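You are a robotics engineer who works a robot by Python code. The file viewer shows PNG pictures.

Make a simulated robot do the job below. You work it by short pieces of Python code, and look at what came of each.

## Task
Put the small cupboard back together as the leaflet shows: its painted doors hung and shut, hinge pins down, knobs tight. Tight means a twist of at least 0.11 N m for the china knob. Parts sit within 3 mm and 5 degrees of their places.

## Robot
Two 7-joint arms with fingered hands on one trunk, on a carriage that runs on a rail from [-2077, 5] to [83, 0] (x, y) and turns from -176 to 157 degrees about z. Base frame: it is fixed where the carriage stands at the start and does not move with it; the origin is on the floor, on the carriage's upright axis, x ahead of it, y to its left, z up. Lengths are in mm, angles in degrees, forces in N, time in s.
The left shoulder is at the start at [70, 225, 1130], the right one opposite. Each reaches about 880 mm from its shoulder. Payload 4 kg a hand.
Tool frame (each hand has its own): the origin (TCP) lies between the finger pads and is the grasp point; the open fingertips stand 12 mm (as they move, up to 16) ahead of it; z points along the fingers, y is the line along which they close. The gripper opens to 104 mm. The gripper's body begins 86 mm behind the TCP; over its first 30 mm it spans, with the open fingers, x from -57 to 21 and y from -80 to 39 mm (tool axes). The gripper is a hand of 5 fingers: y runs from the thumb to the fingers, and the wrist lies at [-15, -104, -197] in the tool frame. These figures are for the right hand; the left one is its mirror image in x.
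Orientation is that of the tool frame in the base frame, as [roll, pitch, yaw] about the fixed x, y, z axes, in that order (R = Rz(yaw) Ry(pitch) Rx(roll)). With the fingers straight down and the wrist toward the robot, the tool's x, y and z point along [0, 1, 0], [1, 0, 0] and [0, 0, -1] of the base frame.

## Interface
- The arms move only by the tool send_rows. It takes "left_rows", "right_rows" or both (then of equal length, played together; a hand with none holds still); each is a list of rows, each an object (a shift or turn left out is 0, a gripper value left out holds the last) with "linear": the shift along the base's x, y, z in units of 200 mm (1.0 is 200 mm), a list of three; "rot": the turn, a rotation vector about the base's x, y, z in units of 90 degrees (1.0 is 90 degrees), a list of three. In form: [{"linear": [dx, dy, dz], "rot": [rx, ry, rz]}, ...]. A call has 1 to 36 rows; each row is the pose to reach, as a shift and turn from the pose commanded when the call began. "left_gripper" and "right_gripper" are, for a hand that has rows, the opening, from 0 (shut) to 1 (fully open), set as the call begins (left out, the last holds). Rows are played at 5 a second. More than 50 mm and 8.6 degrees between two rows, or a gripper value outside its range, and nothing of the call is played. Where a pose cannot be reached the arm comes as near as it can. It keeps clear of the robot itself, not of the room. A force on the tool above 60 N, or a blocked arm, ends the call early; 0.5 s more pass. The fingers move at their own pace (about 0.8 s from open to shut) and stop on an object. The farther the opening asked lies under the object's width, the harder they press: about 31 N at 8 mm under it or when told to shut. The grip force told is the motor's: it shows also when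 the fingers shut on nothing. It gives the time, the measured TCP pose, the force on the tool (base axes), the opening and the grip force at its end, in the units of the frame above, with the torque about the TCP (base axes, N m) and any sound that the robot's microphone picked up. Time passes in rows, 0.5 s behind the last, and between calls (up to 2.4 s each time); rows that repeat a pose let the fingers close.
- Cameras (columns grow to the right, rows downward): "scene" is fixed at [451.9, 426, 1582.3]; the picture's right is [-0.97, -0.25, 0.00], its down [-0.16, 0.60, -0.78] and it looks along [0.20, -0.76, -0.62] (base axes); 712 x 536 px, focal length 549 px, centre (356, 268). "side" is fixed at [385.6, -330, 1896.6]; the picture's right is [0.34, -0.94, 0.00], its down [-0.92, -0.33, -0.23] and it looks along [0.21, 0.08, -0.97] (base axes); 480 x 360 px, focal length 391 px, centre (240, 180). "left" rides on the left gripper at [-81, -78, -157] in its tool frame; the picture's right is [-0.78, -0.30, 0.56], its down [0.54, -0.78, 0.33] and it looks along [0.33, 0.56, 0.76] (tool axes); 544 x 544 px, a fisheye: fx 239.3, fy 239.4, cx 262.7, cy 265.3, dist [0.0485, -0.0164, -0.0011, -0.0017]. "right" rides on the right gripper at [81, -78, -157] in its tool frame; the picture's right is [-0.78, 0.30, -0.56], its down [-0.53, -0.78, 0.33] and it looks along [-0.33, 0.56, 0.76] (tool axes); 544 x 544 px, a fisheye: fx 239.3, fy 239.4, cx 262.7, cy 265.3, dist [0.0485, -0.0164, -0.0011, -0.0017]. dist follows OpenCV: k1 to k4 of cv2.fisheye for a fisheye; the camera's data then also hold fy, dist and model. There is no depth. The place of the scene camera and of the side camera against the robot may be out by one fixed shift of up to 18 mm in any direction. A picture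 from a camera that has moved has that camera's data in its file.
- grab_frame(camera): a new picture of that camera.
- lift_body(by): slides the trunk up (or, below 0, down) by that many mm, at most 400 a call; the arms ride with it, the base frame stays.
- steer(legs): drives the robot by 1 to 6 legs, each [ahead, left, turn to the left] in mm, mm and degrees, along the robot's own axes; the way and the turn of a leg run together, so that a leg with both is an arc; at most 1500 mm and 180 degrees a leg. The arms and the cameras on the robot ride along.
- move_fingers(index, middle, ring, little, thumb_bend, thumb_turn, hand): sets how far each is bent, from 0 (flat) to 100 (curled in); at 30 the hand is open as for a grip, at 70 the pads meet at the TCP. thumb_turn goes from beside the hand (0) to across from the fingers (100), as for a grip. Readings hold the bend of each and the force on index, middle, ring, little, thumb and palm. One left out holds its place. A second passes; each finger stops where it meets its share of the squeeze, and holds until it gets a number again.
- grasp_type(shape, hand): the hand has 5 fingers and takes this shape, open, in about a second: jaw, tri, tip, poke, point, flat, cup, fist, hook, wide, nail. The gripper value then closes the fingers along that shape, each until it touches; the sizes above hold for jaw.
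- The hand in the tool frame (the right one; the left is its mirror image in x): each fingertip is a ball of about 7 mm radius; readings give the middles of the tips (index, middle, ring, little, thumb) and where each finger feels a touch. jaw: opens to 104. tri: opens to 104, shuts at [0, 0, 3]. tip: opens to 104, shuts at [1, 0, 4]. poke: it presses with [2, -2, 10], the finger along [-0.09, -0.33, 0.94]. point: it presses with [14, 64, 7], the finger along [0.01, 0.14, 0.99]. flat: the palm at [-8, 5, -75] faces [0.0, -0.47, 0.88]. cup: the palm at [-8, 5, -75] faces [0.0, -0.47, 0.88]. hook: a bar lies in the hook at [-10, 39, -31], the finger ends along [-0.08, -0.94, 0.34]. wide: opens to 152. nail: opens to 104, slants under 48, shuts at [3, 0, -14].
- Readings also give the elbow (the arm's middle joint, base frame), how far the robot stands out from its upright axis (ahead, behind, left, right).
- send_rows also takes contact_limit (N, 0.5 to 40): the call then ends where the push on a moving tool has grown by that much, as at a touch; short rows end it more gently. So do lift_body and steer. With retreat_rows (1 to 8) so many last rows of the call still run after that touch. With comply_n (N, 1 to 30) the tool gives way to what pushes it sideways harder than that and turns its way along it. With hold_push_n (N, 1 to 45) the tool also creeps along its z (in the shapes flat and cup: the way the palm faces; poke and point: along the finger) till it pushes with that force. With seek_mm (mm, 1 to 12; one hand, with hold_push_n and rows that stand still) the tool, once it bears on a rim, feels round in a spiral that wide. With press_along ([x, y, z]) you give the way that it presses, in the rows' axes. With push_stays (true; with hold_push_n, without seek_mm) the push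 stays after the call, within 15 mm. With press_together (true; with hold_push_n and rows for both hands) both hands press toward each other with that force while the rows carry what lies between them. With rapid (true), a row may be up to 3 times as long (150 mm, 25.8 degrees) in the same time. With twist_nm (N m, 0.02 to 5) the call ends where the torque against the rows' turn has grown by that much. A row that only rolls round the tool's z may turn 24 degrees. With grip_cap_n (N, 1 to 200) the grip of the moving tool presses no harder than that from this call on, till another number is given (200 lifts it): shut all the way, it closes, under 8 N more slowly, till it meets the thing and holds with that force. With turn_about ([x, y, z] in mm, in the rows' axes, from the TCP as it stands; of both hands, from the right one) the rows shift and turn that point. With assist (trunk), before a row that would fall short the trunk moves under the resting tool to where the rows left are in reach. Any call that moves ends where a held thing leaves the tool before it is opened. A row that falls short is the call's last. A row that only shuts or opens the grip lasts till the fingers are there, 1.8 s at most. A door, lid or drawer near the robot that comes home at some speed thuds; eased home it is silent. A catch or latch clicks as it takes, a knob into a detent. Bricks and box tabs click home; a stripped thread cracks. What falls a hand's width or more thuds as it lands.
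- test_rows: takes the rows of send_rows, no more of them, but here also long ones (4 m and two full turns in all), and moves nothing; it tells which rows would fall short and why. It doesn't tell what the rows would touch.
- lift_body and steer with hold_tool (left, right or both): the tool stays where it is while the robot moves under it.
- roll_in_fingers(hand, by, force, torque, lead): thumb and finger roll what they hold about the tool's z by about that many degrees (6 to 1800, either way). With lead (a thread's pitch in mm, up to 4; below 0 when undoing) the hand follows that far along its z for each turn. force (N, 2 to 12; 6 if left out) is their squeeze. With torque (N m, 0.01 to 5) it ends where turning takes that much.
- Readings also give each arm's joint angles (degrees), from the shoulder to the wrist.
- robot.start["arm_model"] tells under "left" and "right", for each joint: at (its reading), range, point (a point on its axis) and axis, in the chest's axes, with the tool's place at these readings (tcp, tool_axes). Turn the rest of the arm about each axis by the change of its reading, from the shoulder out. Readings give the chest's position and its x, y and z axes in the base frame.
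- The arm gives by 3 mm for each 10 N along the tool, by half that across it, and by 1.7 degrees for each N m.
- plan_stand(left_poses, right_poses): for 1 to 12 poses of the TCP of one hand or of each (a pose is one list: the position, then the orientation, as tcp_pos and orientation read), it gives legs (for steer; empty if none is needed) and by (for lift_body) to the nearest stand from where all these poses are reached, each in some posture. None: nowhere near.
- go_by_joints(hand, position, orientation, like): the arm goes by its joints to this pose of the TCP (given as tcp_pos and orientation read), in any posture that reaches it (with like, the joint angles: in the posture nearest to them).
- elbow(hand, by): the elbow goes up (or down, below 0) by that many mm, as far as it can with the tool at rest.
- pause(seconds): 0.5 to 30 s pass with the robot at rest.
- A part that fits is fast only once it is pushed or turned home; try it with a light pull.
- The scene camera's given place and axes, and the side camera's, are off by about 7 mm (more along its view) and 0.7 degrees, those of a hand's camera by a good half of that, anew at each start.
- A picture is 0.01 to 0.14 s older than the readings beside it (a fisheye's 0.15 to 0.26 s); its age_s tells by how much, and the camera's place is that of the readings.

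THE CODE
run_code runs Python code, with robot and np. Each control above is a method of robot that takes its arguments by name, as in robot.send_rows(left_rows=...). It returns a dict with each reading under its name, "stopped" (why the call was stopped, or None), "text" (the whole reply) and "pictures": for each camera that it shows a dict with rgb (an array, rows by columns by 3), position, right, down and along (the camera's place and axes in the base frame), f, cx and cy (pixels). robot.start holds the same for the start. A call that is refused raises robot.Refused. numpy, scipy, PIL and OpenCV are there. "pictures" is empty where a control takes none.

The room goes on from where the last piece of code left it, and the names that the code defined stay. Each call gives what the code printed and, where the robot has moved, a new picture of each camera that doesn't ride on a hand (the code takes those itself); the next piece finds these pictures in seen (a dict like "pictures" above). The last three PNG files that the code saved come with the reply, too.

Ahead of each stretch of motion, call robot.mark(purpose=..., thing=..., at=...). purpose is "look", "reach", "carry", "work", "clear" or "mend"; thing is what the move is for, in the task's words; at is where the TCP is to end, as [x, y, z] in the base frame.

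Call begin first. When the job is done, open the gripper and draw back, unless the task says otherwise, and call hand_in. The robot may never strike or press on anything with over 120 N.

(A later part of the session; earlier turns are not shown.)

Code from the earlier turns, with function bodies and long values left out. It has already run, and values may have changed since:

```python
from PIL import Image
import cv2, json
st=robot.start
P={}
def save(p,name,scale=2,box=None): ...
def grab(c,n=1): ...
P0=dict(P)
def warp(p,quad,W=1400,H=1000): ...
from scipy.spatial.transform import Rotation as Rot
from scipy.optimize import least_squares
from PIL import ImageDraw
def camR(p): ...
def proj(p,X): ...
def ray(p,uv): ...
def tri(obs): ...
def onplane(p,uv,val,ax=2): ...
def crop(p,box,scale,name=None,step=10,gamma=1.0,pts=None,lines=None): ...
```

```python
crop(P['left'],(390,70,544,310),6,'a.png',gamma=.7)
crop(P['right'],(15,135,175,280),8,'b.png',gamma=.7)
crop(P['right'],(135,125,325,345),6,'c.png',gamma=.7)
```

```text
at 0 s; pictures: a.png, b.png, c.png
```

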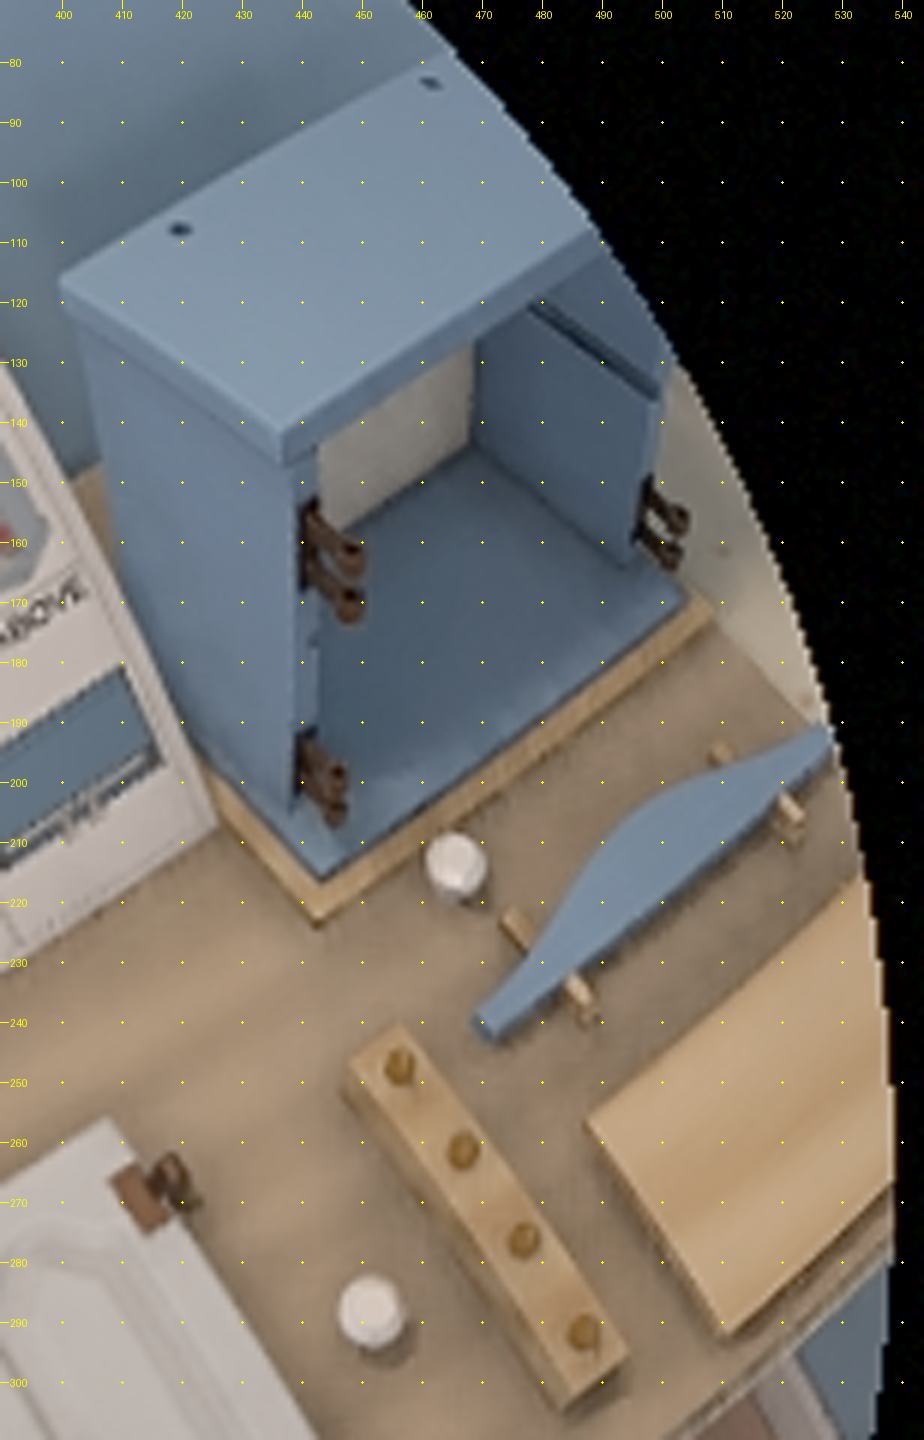

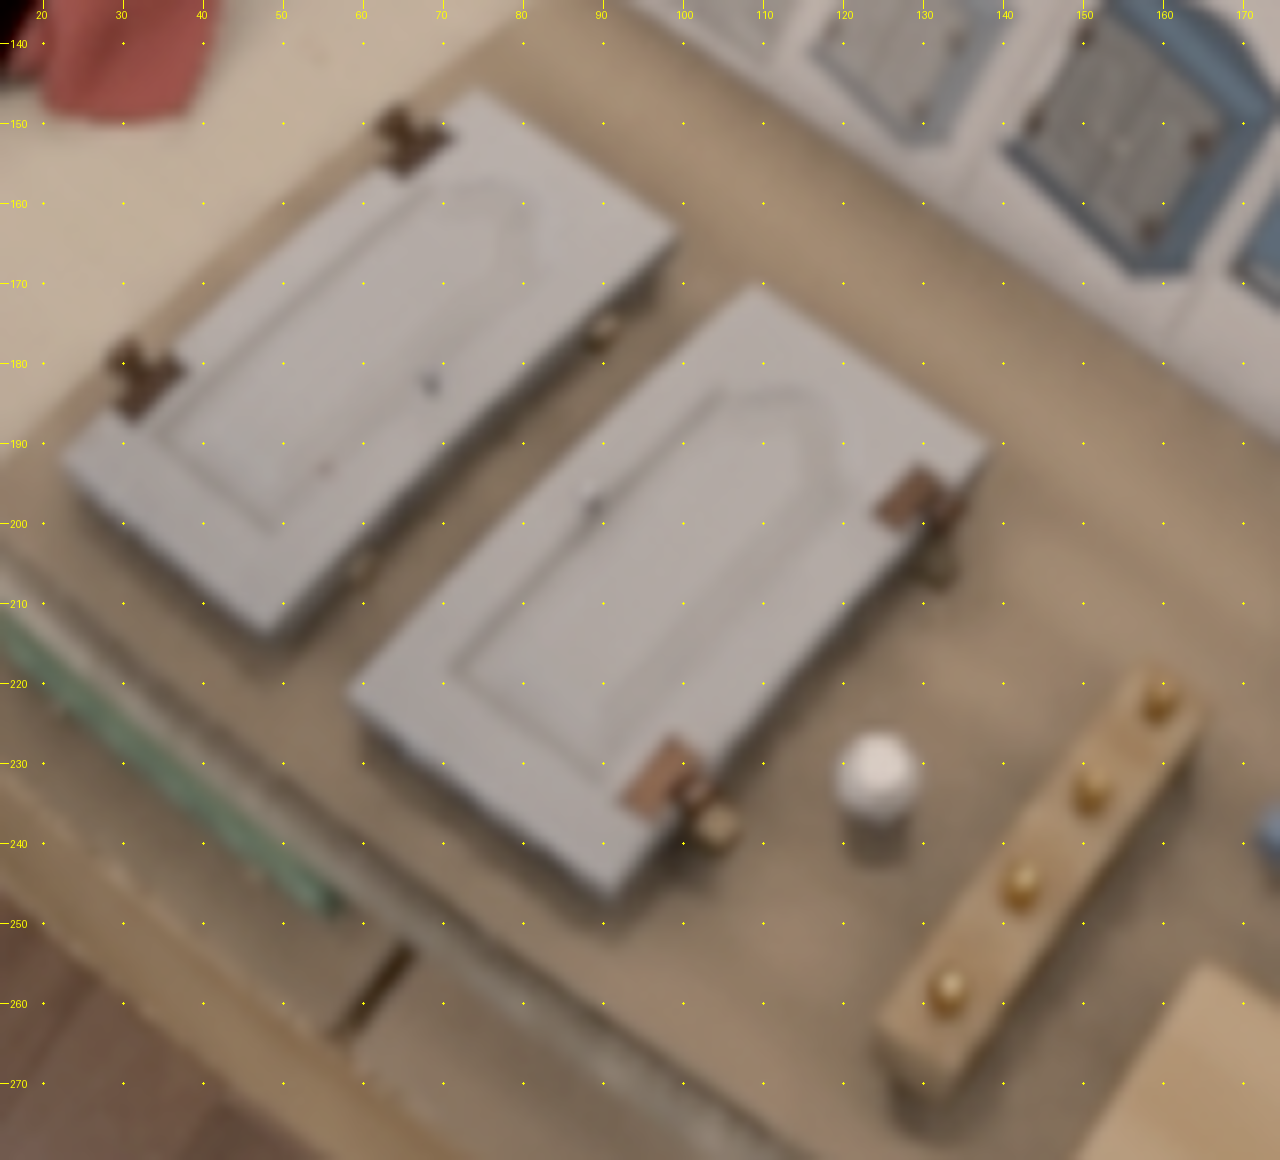

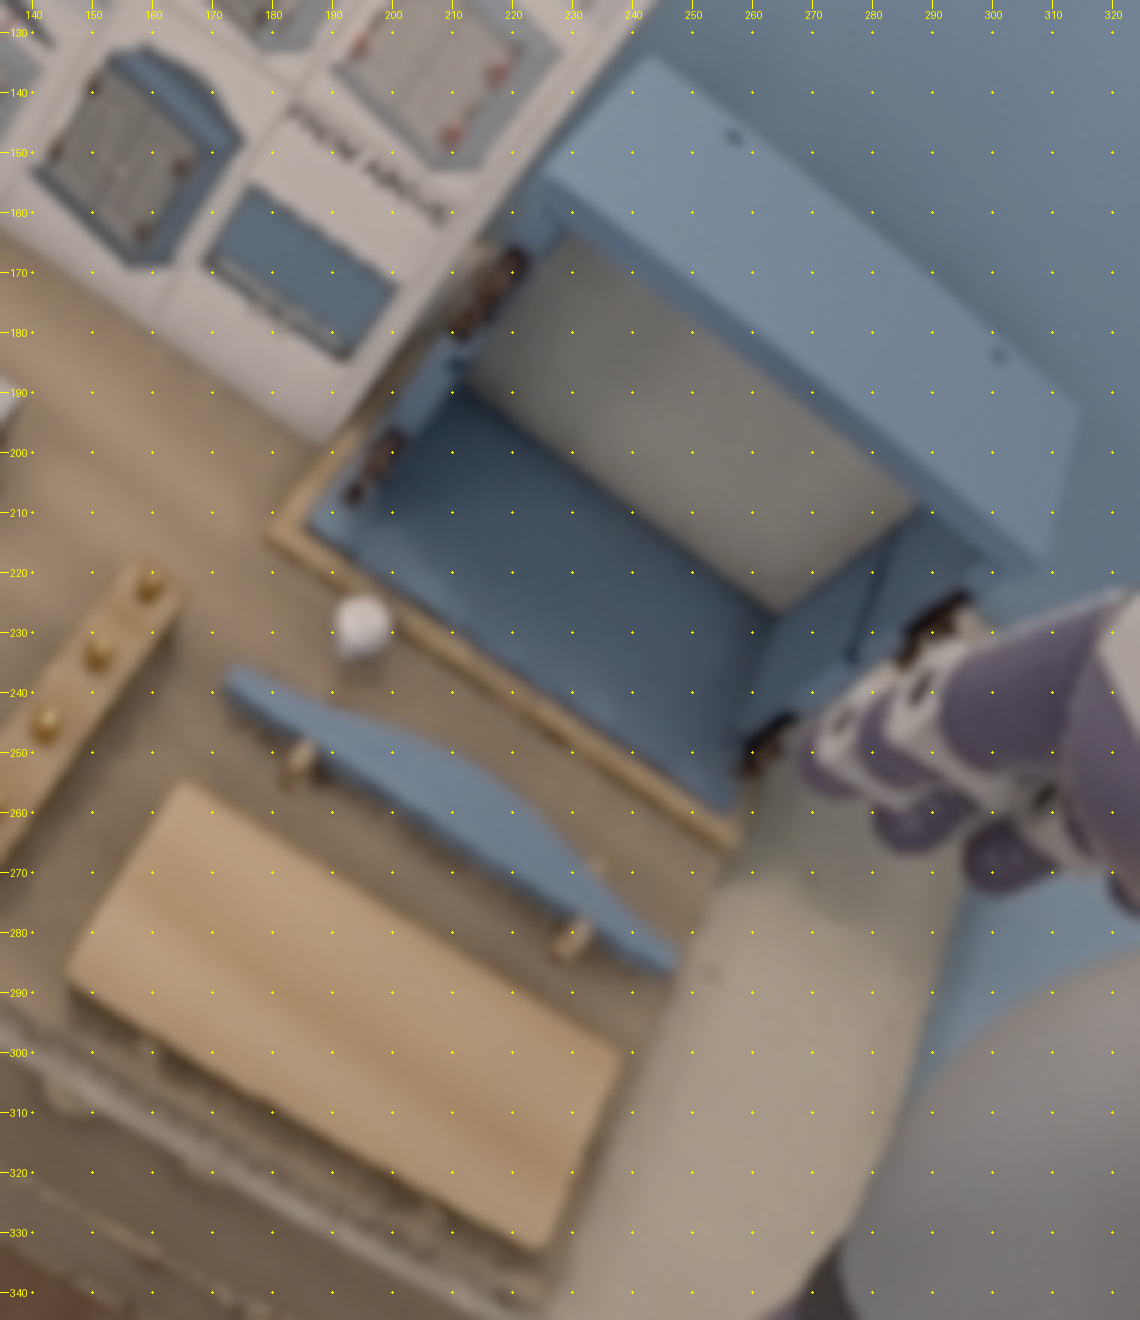

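```python
crop(P['scene'],(205,355,400,536),7,'a.png')
crop(P['scene'],(200,190,400,385),7,'b.png',gamma=.7)
```

```text
at 0 s; pictures: a.png, b.png
```

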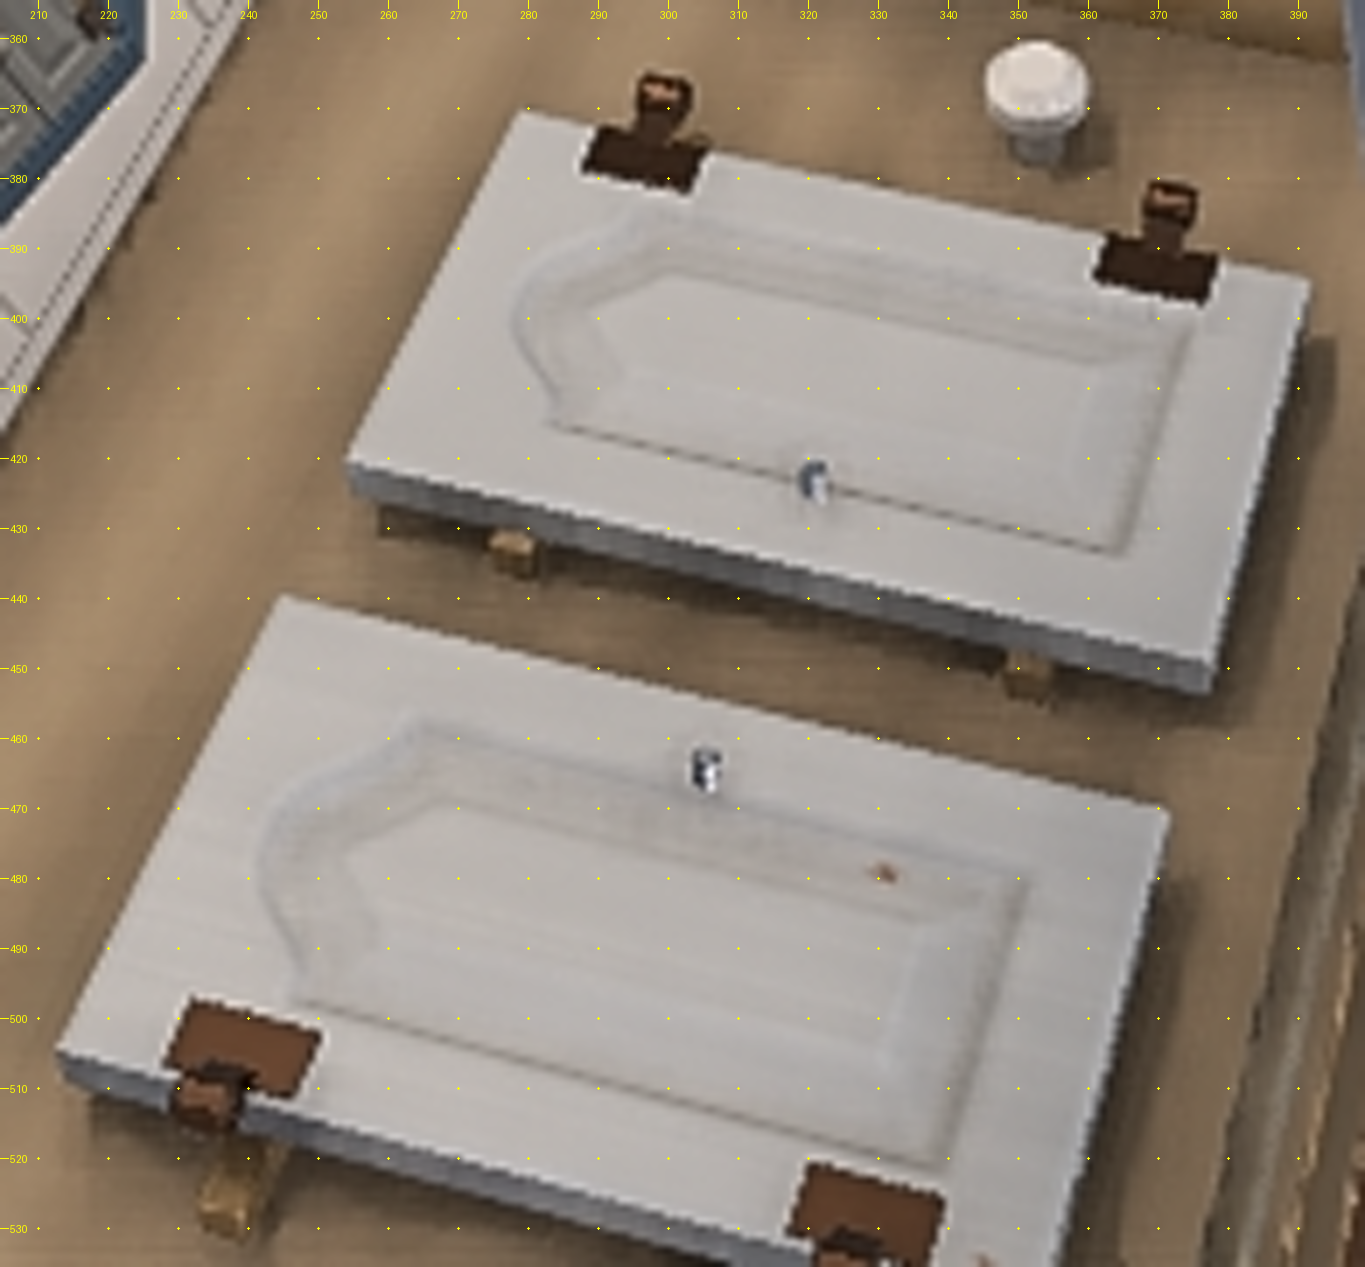

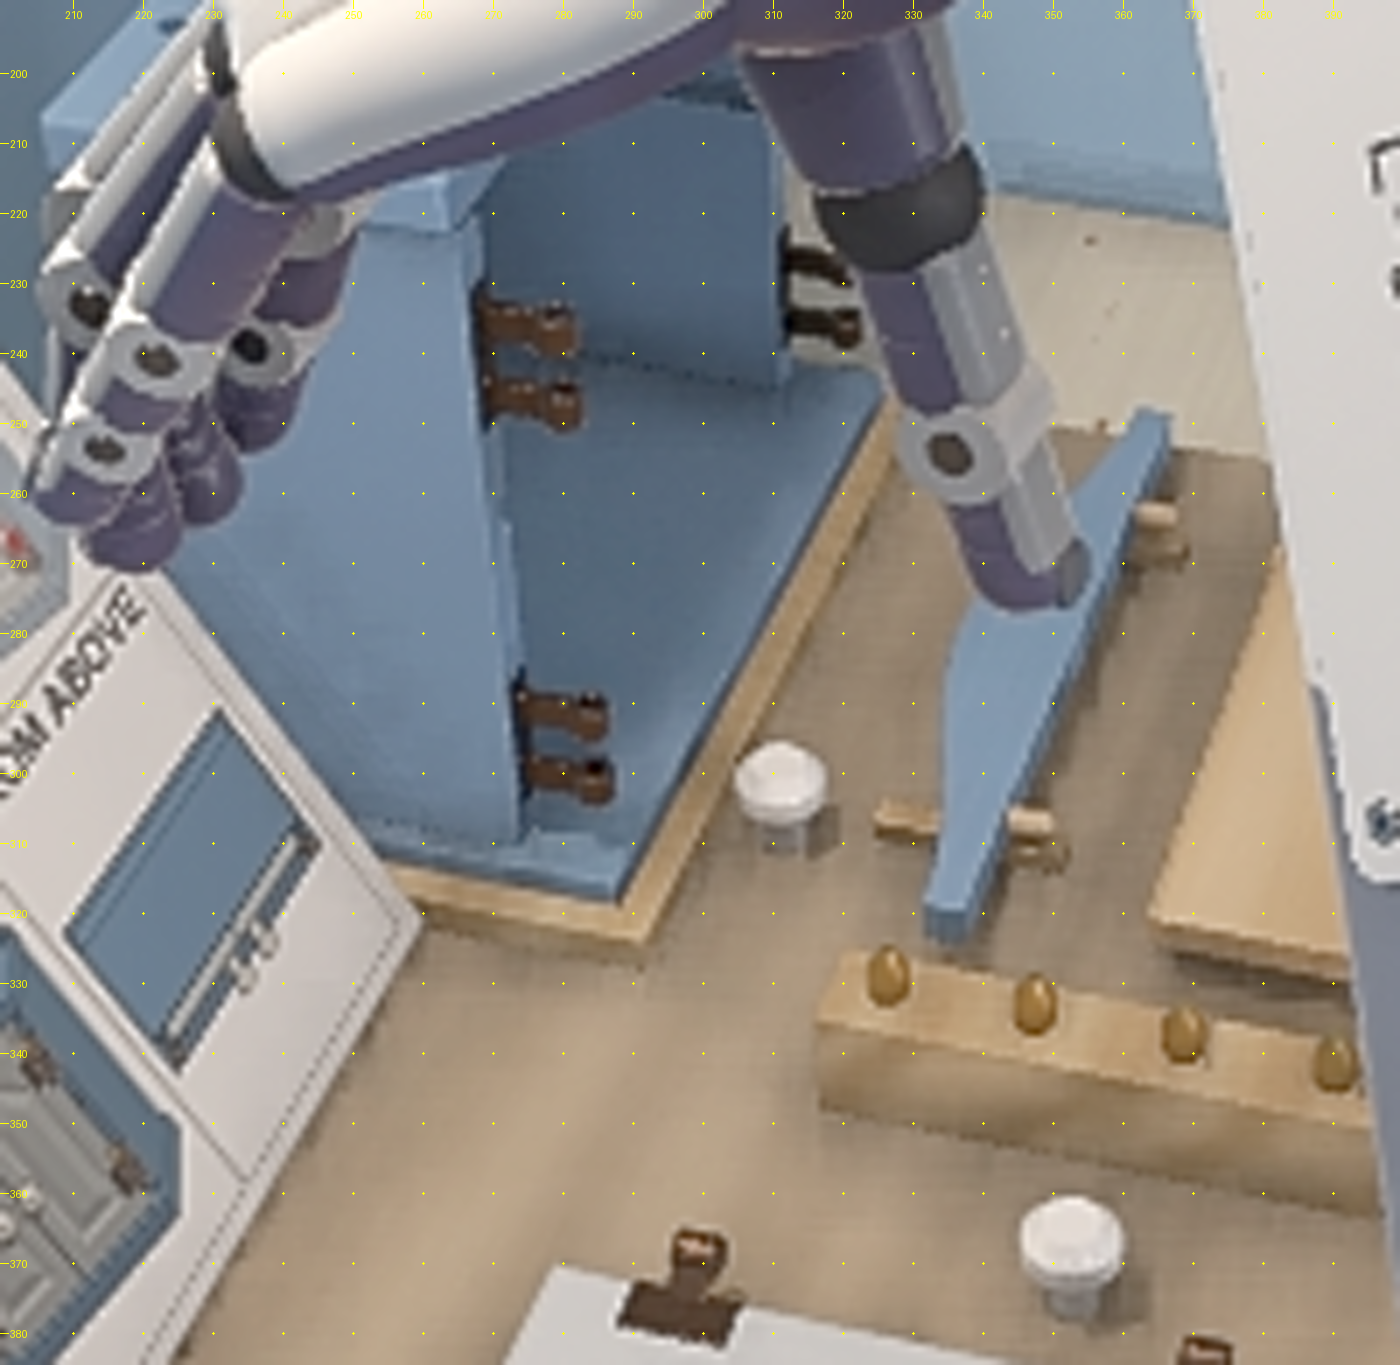

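```python
IMG={}  # name -> (camera, picture)
OBS=[]  # (img, point, uv, sigma)
for c in P0: IMG[c+'0']=(c,P0[c])
def add(img,box,scale,d,s=0.5):
    for k,(a,b) in d.items(): OBS.append((img,k,np.array([box[0]+(a+.5)/scale-.5,box[1]+(b+.5)/scale-.5]),s))
add('side0',(110,90),9,dict(LDtl=(337,115),LDtr=(651,229),LDbr=(402,805),LDbl=(78,680),RDtl=(753,265),RDtr=(1077,375),RDbr=(843,966),RDbl=(511,840),p1=(1331,628),p2=(1286,750),p3=(1241,870),p4=(1194,994),kA=(1069,776),LDs=(459,492),RDs=(683,575)))
add('side0',(250,45),7,dict(TBL=(418,60),TBR=(1141,298),TFR=(1057,590),TFL=(313,338),hL=(549,139),hR=(986,283),kB=(304,758),Cbl=(163,878),Ctl=(171,849),Cbr=(753,1088),Ctr=(760,1058),Sfl=(141,999),Sfr=(695,1196),Snl=(58,1232)))
add('left0',(310,230),7,dict(LDtl=(70,555),LDtr=(331,404),LDbr=(604,937),LDbl=(301,1083),RDtl=(423,347),RDtr=(686,181),RDbr=(1011,700),RDbl=(712,880),p1=(1025,125),p2=(1100,222),p3=(1171,328),p4=(1241,436),kA=(992,410),LDs=(418,696),RDs=(623,580)))
add('left0',(390,70),6,dict(TBL=(60,278),TFL=(279,432),hL=(180,229),hR=(430,83),kB=(456,863),Sfl=(586,1123),Snl=(728,1336),Ctl=(474,1015),Cbl=(492,1035)))
add('right0',(15,135),8,dict(LDtl=(476,86),LDtr=(682,232),LDbr=(268,638),LDbl=(58,460),RDtl=(755,282),RDtr=(994,445),RDbr=(608,897),RDbl=(345,690),p1=(1158,703),p2=(1091,794),p3=(1021,890),p4=(947,993),kA=(877,775)),.6)
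add('right0',(135,125),6,dict(TBL=(651,53),TBR=(1083,408),TFR=(1046,558),TFL=(540,168),hL=(734,137),hR=(999,355),kB=(362,624),Sfl=(183,780),Sfr=(622,1056),Snr=(540,1252),Snl=(65,972)),.6)
add('scene0',(205,355),7,dict(RDtr=(519,109),RDbr=(1311,280),RDbl=(1213,663),RDtl=(345,459),LDtr=(281,594),LDbr=(1171,812),LDtl=(56,1048),kA=(1037,85),RDs=(815,470),LDs=(706,757)))
add('scene0',(200,190),7,dict(kB=(781,778),p1=(888,976),p2=(1035,1004),p3=(1184,1034),p4=(1334,1063),Sfl=(1148,915),TBL=(42,118),Ctl=(923,905),Cbl=(967,910),Ctr=(1138,408),Cbr=(1172,415)))
CAMS=['scene','side','left','right']
CORR={c:np.zeros(6) for c in CAMS}
def corr(c,p,x=None):
    x=CORR[c] if x is None else x
    R=camR(p); U,_,Vt=np.linalg.svd(R); R=U@Vt
    q=dict(p); R2=Rot.from_rotvec(np.radians(x[3:])).as_matrix()@R
    q['position']=np.array(p['position'])+R.T@x[:3]; q['right'],q['down'],q['along']=R2
    return q
PT={}
def bundle(cons=None,verbose=True):
    from collections import Counter
    cnt=Counter(o[1] for o in OBS); names=[k for k in cnt if cnt[k]>1]
    for k in names:
        if k not in PT: PT[k]=tri([(corr(*IMG[o[0]]),o[2]) for o in OBS if o[1]==k])[0]
    ims=list(IMG); 
    grp={i:[o for o in OBS if o[0]==i and o[1] in names] for i in ims}; ims=[i for i in ims if grp[i]]
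    him=[i for i in ims if IMG[i][0] in('left','right')]
    idx={k:j for j,k in enumerate(names)}; n0=24+6*len(him)
    def un(x): return {c:x[6*i:6*i+6] for i,c in enumerate(CAMS)},{i:x[24+6*j:30+6*j] for j,i in enumerate(him)},x[n0:].reshape(-1,3)
    def res(x,parts=False):
        C,E,X=un(x); r=[];pp={}
        for i in ims:
            c,p=IMG[i]; q=corr(c,p,C[c]+(E[i] if i in E else 0))
            e=proj(q,X[[idx[o[1]] for o in grp[i]]])-np.array([o[2] for o in grp[i]]); pp[i]=e
            r.append((e/np.array([o[3] for o in grp[i]])[:,None]).ravel())
        if parts: return pp
        for c in CAMS:
            r.append(C[c]/(np.array([12,12,14,.6,.6,.6]) if c in('scene','side') else np.array([2.5,2.5,3.5,.35,.35,.35])))
        for i in him: r.append(E[i]/np.array([.5,.5,.5,.1,.1,.1]))
        if cons: r.append(np.array(cons({k:X[idx[k]] for k in names})))
        return np.concatenate(r)
    x0=np.concatenate([CORR[c] for c in CAMS]+[np.zeros(6*len(him))]+[PT[k] for k in names])
    s=least_squares(res,x0,loss='soft_l1',f_scale=1.5,x_scale='jac')
    C,E,X=un(s.x); CORR.update({c:C[c].copy() for c in C}); 
    global EIMG; EIMG={i:E[i].copy() for i in E}
    cov=np.linalg.inv(s.jac.T@s.jac); sd=np.sqrt(np.diag(cov))[n0:].reshape(-1,3)
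    for k in names: PT[k]=X[idx[k]].copy()
    pp=res(s.x,True)
    for c in CAMS: print(c,CORR[c])
    for i in ims:
        print(i,'rms %.2f'%np.sqrt((pp[i]**2).mean()),[(o[1],e.round(1).tolist()) for o,e in zip(grp[i],pp[i]) if np.abs(e).max()>1.2])
    if verbose:
        for k in names:
            if verbose is True or k in verbose: print(k,PT[k].round(1),sd[idx[k]].round(1))
def cons0(X):
    r=[]
    D=[X[k][2] for k in ['LDtl','LDtr','LDbr','LDbl','RDtl','RDtr','RDbr','RDbl']]; r+=list((np.array(D)-np.mean(D))/.3)
    D=[X[k][2] for k in ['TBL','TBR','TFR','TFL','hL','hR']]; r+=list((np.array(D)-np.mean(D))/.3)
    D=[X[k][2] for k in ['p1','p2','p3','p4']]; r+=list((np.array(D)-np.mean(D))/.3)
    D=[X[k][2] for k in ['Sfl','Sfr','Snl']]; r+=list((np.array(D)-np.mean(D))/.3)
    D=[X[k][2] for k in ['Cbl','Ctl','Cbr','Ctr']]; r+=list((np.array(D)-np.mean(D))/.3)
    return r
bundle(cons0)
```

```text
scene [-7.76 -9.71  8.46 -0.57 -0.57  0.53]
side [ 8.34 -0.44 -6.2  -0.02 -0.23  0.21]
left [-0.24  0.37  0.38  0.14  0.05  0.21]
right [-0.38  0.25 -0.28  0.13 -0.01 -0.14]
scene0 rms 0.13 []
side0 rms 0.16 []
left0 rms 0.15 []
right0 rms 0.27 []
LDtl [747.   75.1 847.8] [5.  4.4 7.8]
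LDtr [746.1 -34.1 847.8] [4.9 3.5 7.8]
LDbr [543.4 -33.3 847.7] [3.2 3.4 7.8]
LDbl [544.   75.6 847.8] [3.4 4.4 7.8]
RDtl [746.2 -70.8 847.8] [4.9 3.3 7.8]
RDtr [ 745.7 -179.9  847.8] [4.9 3.  7.8]
RDbr [ 542.6 -179.3  847.7] [3.2 2.8 7.8]
RDbl [543.3 -70.1 847.8] [3.2 3.2 7.8]
p1 [ 689.4 -283.8  864.4] [4.3 3.  7.7]
p2 [ 648.9 -284.1  864.4] [4.  2.9 7.7]
p3 [ 608.5 -283.7  864.4] [3.6 2.9 7.7]
p4 [ 568.2 -283.5  864.5] [3.4 2.9 7.7]
kA [ 622.7 -222.9  846.1] [3.8 2.8 8. ]
LDs [640.1 -14.2 857.5] [3.9 3.6 7.8]
RDs [639.6 -89.7 856.9] [3.9 3.1 7.9]
TBL [ 919.3 -323.1 1068.9] [6.4 3.3 5.3]
TBR [ 919.3 -574.6 1068.9] [6.7 5.4 5.3]
TFR [ 810.3 -574.6 1068.9] [5.5 5.3 5.3]
TFL [ 810.3 -321.4 1068.9] [5.1 3.  5.3]
hL [ 907.1 -373.3 1068.9] [6.2 3.6 5.3]
hR [ 906.8 -524.8 1068.9] [6.4 4.9 5.3]
kB [ 747.9 -370.8  846.4] [5.  3.7 8.1]
Cbl [ 682.  -333.9  843.7] [4.4 3.4 8.1]
Ctl [ 694.  -332.9  843.7] [4.5 3.4 8.1]
Cbr [ 681.5 -578.7  843.7] [4.7 5.6 8.2]
Ctr [ 693.4 -578.5  843.7] [4.8 5.6 8.2]
Sfl [ 631.3 -341.6  847.7] [3.9 3.3 8. ]
Sfr [ 630.5 -569.4  847.7] [4.3 5.5 8. ]
Snl [ 532.8 -341.7  847.7] [3.3 3.2 8. ]
at 0 s; pictures: none, as the robot has not moved
```

```python
def cam(i):
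    c,p=IMG[i]; return corr(c,p,CORR[c]+EIMG.get(i,0))
def tile(ims,name,cols=None):
    cols=cols or len(ims); rows=(len(ims)+cols-1)//cols
    w=max(i.width for i in ims);h=max(i.height for i in ims)
    T=Image.new('RGB',(w*cols,h*rows))
    for k,i in enumerate(ims): T.paste(i,((k%cols)*w,(k//cols)*h))
    T.save(name)
tile([crop(P0['scene'],(255,215,300,325),12,gamma=.6),crop(P0['left'],(425,135,470,225),12,gamma=.6)],'a.png')
tile([crop(P0['left'],(470,110,520,180),14,gamma=.6),crop(P0['side'],(355,110,405,175),14,gamma=.6)],'b.png')
tile([crop(P0['side'],(272,90,312,145),16,gamma=.6),crop(P0['right'],(180,155,235,215),14,gamma=.6)],'c.png')
```

```text
at 0 s; pictures: a.png, b.png, c.png
```

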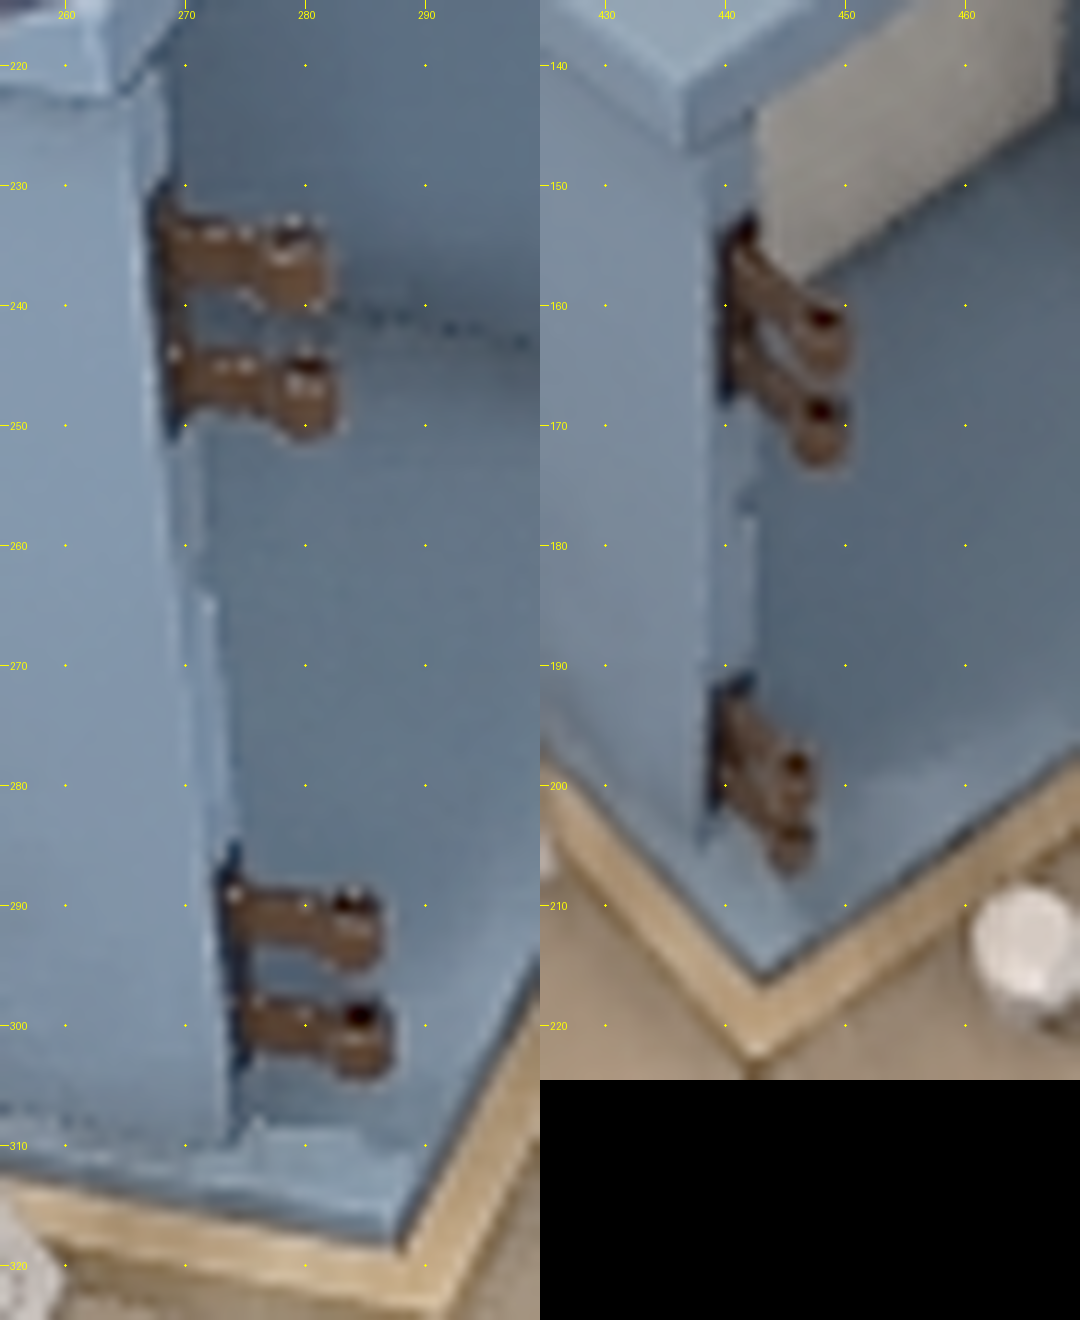

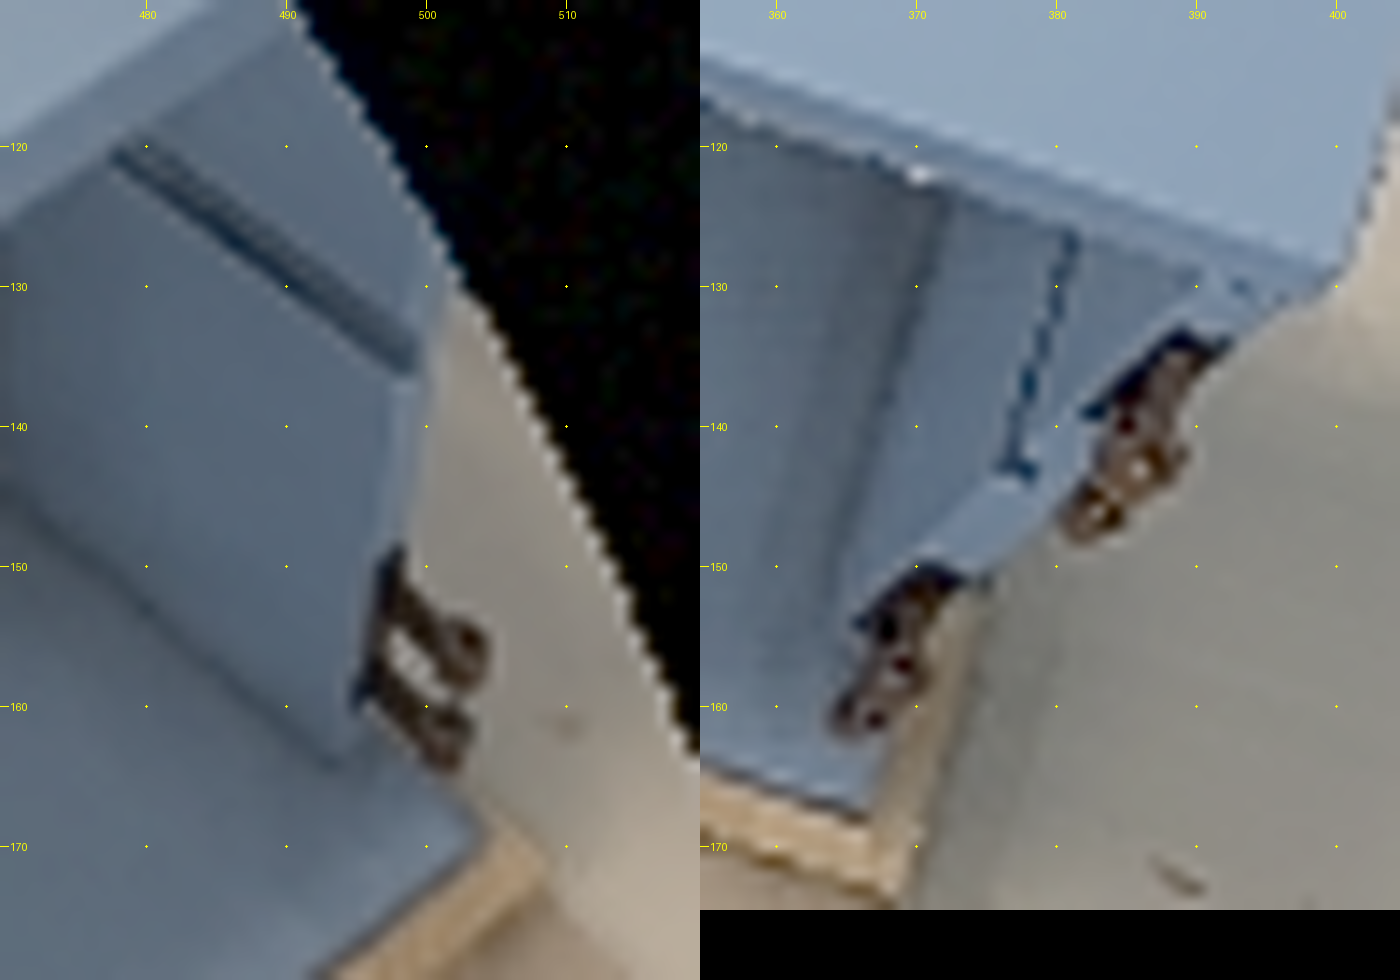

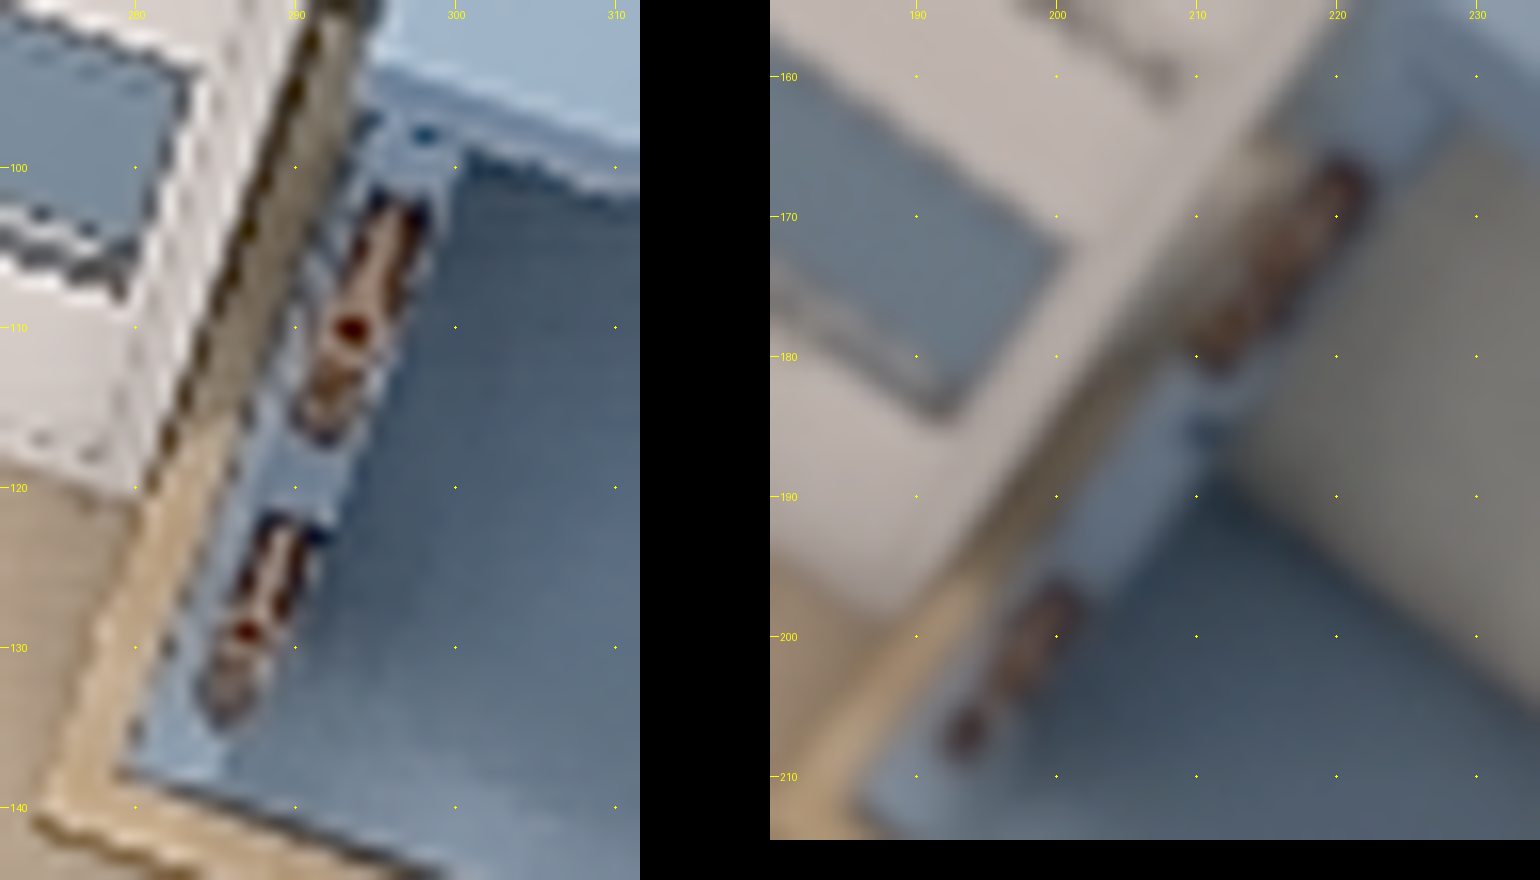

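```python
add('scene0',(255,215),12,dict(LU1=(289,236),LU2=(307,366),LL1=(352,904),LL2=(361,1015)))
add('left0',(425,135),12,dict(LU1=(824-540,320),LU2=(821-540,411),LL1=(796-540,764),LL2=(792-540,834)))
add('side0',(272,90),16,dict(LU1=(352,329),LL1=(247,632)))
add('side0',(355,110),14,dict(RU1=(1148-700,462),RL1=(903-700,664)))
add('left0',(470,110),14,dict(RL1=(467,637)))
bundle(cons0,['LU1','LU2','LL1','LL2','RL1'])
def px(box,scale,a,b): return np.array([box[0]+(a+.5)/scale-.5,box[1]+(b+.5)/scale-.5])
S,D,L,R=[cam(c+'0') for c in CAMS]
print('RU1',onplane(D,px((355,110),14,448,462),PT['LU1'][2]))
# base corners
print('base FL',tri([(S,px((255,215),12,400,1212)),(L,px((425,135),12,223,975)),(D,px((272,90),16,128,762))]))
print('jig FL top',tri([(S,px((200,190),7,645,945)),(L,px((425,135),12,215,1055)),(D,px((272,90),16,40,812))]))
print('base FR',tri([(L,px((470,110),14,481,830)),(D,px((355,110),14,170,812)),(S,px((200,190),7,882,375))]))
print('side L front bottom',tri([(S,px((255,215),12,230,1145)),(L,px((425,135),12,162,848))]))
print('top under FL',tri([(S,px((255,215),12,112,95)),(L,px((425,135),12,145,152))]))
print('grooveR',tri([(L,px((470,110),14,400,375)),(D,px((355,110),14,305,475))]))
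print('R inner bottom',onplane(L,px((470,110),14,332,768),815,0))
print('grooveR top/bot',onplane(L,px((470,110),14,412,335),815,0),onplane(L,px((470,110),14,402,377),815,0))
print('inner back',tri([(L,px((390,70),6,470,447)),(R,px((135,125),6,778,615))]))
# block
print('block top',tri([(S,px((200,190),7,817,1018)),(L,px((310,230),7,966,117)),(D,px((110,90),9,1305,577))]))
b=tri([(S,px((200,190),7,817,1018)),(L,px((310,230),7,966,117)),(D,px((110,90),9,1305,577))])[0]
print('block bottom',onplane(S,px((200,190),7,820,1108),b[1],1))
for uv in [(1133,1037),(1222,1066),(1388,605)]: print(onplane(D,px((110,90),9,*uv),b[2]))
print('door under',onplane(S,px((205,355),7,1210,694),PT['RDbl'][1],1),onplane(S,px((205,355),7,350,494),PT['RDbl'][1],1))
print('shelf under',onplane(S,px((200,190),7,1150,938),PT['Sfl'][1],1))
print('crest under',onplane(S,px((200,190),7,965,940),PT['Cbl'][1],1))
print('leaflet br',tri([(S,px((200,190),7,424,920)),(L,px((390,70),6,218,822)),(D,px((250,45),7,210,535))]))
print('leaflet tr',tri([(S,(165,194.5)),(L,(372.5,100.3)),(D,(312.5,21.5))]))
print('batten',onplane(S,px((205,355),7,512,538),832),onplane(S,px((205,355),7,1030,660),832),onplane(S,px((205,355),7,225,1200),832))
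print('door knuckles')
print(tri([(S,px((205,355),7,664,96)),(L,px((310,230),7,762,247)),(D,px((110,90),9,1048,474))]))
print(tri([(S,px((205,355),7,1170,203)),(L,px((310,230),7,972,586)),(D,px((110,90),9,899,854))]))
print(tri([(S,px((205,355),7,205,1103)),(L,px((310,230),7,93,650)),(D,px((110,90),9,268,201))]))
print(tri([(L,px((310,230),7,236,990)),(D,px((110,90),9,100,563)),(R,px((15,135),8,126,358))]))
print('crest apex',onplane(D,px((250,45),7,465,889),843.7))
print('dowels',onplane(D,px((250,45),7,263,945),839),onplane(D,px((250,45),7,628,1075),839))
print('battens crest',[onplane(D,px((250,45),7,*uv),830) for uv in [(302,836),(260,965),(654,956),(612,1088)]])
print('table edge',[onplane(D,uv,820) for uv in [(107,173),(250,225),(396,281),(442,106)]])
```

```text
scene [-7.52 -8.94  8.85 -0.59 -0.56  0.51]
side [ 8.27 -1.3  -6.3   0.04 -0.23  0.19]
left [-0.23  0.36  0.35  0.15  0.05  0.21]
right [-0.38  0.27 -0.3   0.14 -0.01 -0.14]
scene0 rms 0.13 []
side0 rms 0.16 []
left0 rms 0.15 []
right0 rms 0.27 []
LU1 [ 788.8 -332.7 1026.4] [5.  3.3 5.9]
LU2 [ 788.  -332.2 1003.8] [5.4 4.2 6.8]
LL1 [ 788.9 -332.8  897.3] [5.3 3.5 7.5]
LL2 [ 788.9 -333.4  872.7] [5.5 4.5 8.4]
RL1 [ 788.  -564.   899.6] [5.8 5.6 8.4]
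RU1 [ 786.49 -564.51 1026.44]
base FL (array([ 779.58, -319.98,  843.36]), array([[-0.05,  0.07],
       [ 0.13, -0.16],
       [-0.13,  0.05]]))
jig FL top (array([ 768.91, -308.92,  832.88]), array([[-0.33, -0.31],
       [-0.03,  0.56],
       [ 0.17,  0.18]]))
base FR (array([ 781.07, -579.82,  839.13]), array([[ 0.  ,  0.08],
       [ 0.06, -0.15],
       [ 0.08,  0.  ]]))
side L front bottom (array([ 812.8 , -330.12,  841.19]), array([[ 0.17,  0.09],
       [-0.15, -0.2 ]]))
top under FL (array([ 809.75, -321.33, 1055.26]), array([[ 0.07,  0.07],
       [-0.05, -0.09]]))
grooveR (array([ 810.23, -560.35,  949.76]), array([[ 0.1 ,  0.08],
       [ 0.03, -0.13]]))
R inner bottom [ 815.   -569.9   831.79]
grooveR top/bot [ 815.   -571.25  950.56] [ 815.   -569.56  940.93]
inner back (array([ 911.16, -558.35,  842.31]), array([[-0.01, -0.14],
       [-0.13,  0.08]]))
block top (array([ 705.05, -270.87,  857.  ]), array([[-0.04, -0.06],
       [ 0.  ,  0.18],
       [ 0.1 , -0.06]]))
block bottom [ 705.25 -270.87  822.6 ]
[ 551.07 -270.47  857.  ]
[ 551.99 -298.58  857.  ]
[ 705.12 -297.81  857.  ]
door under [542.92 -70.12 835.89] [745.98 -70.12 835.9 ]
shelf under [ 631.05 -341.63  839.09]
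crest under [ 682.43 -334.    832.47]
leaflet br (array([ 832.83, -304.64,  830.15]), array([[-0.04, -0.19],
       [-0.02,  0.55],
       [ 0.26, -0.25]]))
leaflet tr (array([ 983.67, -305.75, 1092.54]), array([[-0.35, -0.04],
       [-0.31, -0.42],
       [-0.03,  0.93]]))
batten [707.01 -71.04 832.  ] [584.08 -70.71 832.  ] [706.8   88.07 832.  ]
door knuckles
(array([ 708.29, -185.2 ,  858.  ]), array([[ 0.  , -0.15],
       [-0.35,  0.24],
       [ 0.28,  0.16]]))
(array([ 579.25, -184.42,  858.01]), array([[ 0.03, -0.01],
       [-0.06, -0.02],
       [ 0.02,  0.02]]))
(array([710.66,  80.95, 854.13]), array([[ 0.45,  0.16],
       [-0.49, -0.39],
       [ 0.29, -0.26]]))
(array([580.88,  81.28, 855.57]), array([[-0.07, -0.12],
       [ 0.2 ,  0.03],
       [-0.3 ,  0.01]]))
crest apex [ 718.78 -448.67  843.7 ]
dowels [ 670.43 -380.33  839.  ] [ 670.02 -532.55  839.  ]
battens crest [array([ 721.45, -381.15,  830.  ]), array([ 664.57, -382.18,  830.  ]), array([ 722.69, -529.98,  830.  ]), array([ 665.17, -529.72,  830.  ])]
table edge [array([517.  , 107.21, 820.  ]), array([ 517.53, -325.49,  820.  ]), array([ 510.68, -744.44,  820.  ]), array([1048.21, -743.34,  820.  ])]
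at 0 s; pictures: none, as the robot has not moved
```

```python
def Rof(o): return Rot.from_euler('xyz',o,degrees=True).as_matrix()
def Oof(R): return Rot.from_matrix(R).as_euler('xyz',degrees=True)
def pose(r,h): return np.array(r[h+'_tcp_pos'],float),Rof(r[h+'_orientation'])
pl,Rl=pose(st,'left'); pr,Rr=pose(st,'right')
tl=pl+np.array(st['left_fingertips'])@Rl.T; tr=pr+np.array(st['right_fingertips'])@Rr.T
def ortho(p,o,ax,ay,rx,ry,s=4,name=None,step=20,gamma=1,pts=None):
    xs=np.arange(rx[0],rx[1],1/s); ys=np.arange(ry[0],ry[1],1/s)
    G=np.array(o,float)+xs[None,:,None]*np.array(ax,float)+ys[:,None,None]*np.array(ay,float)
    uv=proj(p,G.reshape(-1,3)).reshape(len(ys),len(xs),2).astype(np.float32)
    im=cv2.remap(p['rgb'],uv[...,0],uv[...,1],cv2.INTER_CUBIC)
    if gamma!=1: im=(255*(im/255.)**gamma).astype(np.uint8)
    im=Image.fromarray(im); d=ImageDraw.Draw(im)
    if step:
      for x in range(int(np.ceil(rx[0]/step))*step,int(rx[1]),step):
        d.text(((x-rx[0])*s-6,2),str(x),fill=(255,255,0))
        for y in range(int(np.ceil(ry[0]/step))*step,int(ry[1]),step):
            a,b=(x-rx[0])*s,(y-ry[0])*s; d.ellipse([a-1,b-1,a+1,b+1],fill=(255,255,0))
      for y in range(int(np.ceil(ry[0]/step))*step,int(ry[1]),step): d.text((2,(y-ry[0])*s-5),str(y),fill=(255,255,0))
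    if pts is not None:
        for x,y in pts:
            a,b=(x-rx[0])*s,(y-ry[0])*s; d.line([a-5,b,a+5,b],fill=(255,0,0)); d.line([a,b-5,a,b+5],fill=(255,0,0))
    if name: im.save(name)
    return im
ortho(S,pl+Rl@[0,0,0],Rl[:,1],Rl[:,2],(-160,100),(-240,40),4,'a.png')
ortho(S,pr+Rr@[6,0,0],Rr[:,1],Rr[:,2],(-160,100),(-240,40),4,'b.png')
tile([crop(S,(195,190,365,290),6,pts=tl),crop(S,(445,40,560,135),6,pts=tr),crop(L,(190,215,320,395),5,pts=tl),crop(R,(215,215,350,395),5,pts=tr)],'c.png',2)
```

```text
at 0 s; pictures: a.png, b.png
```

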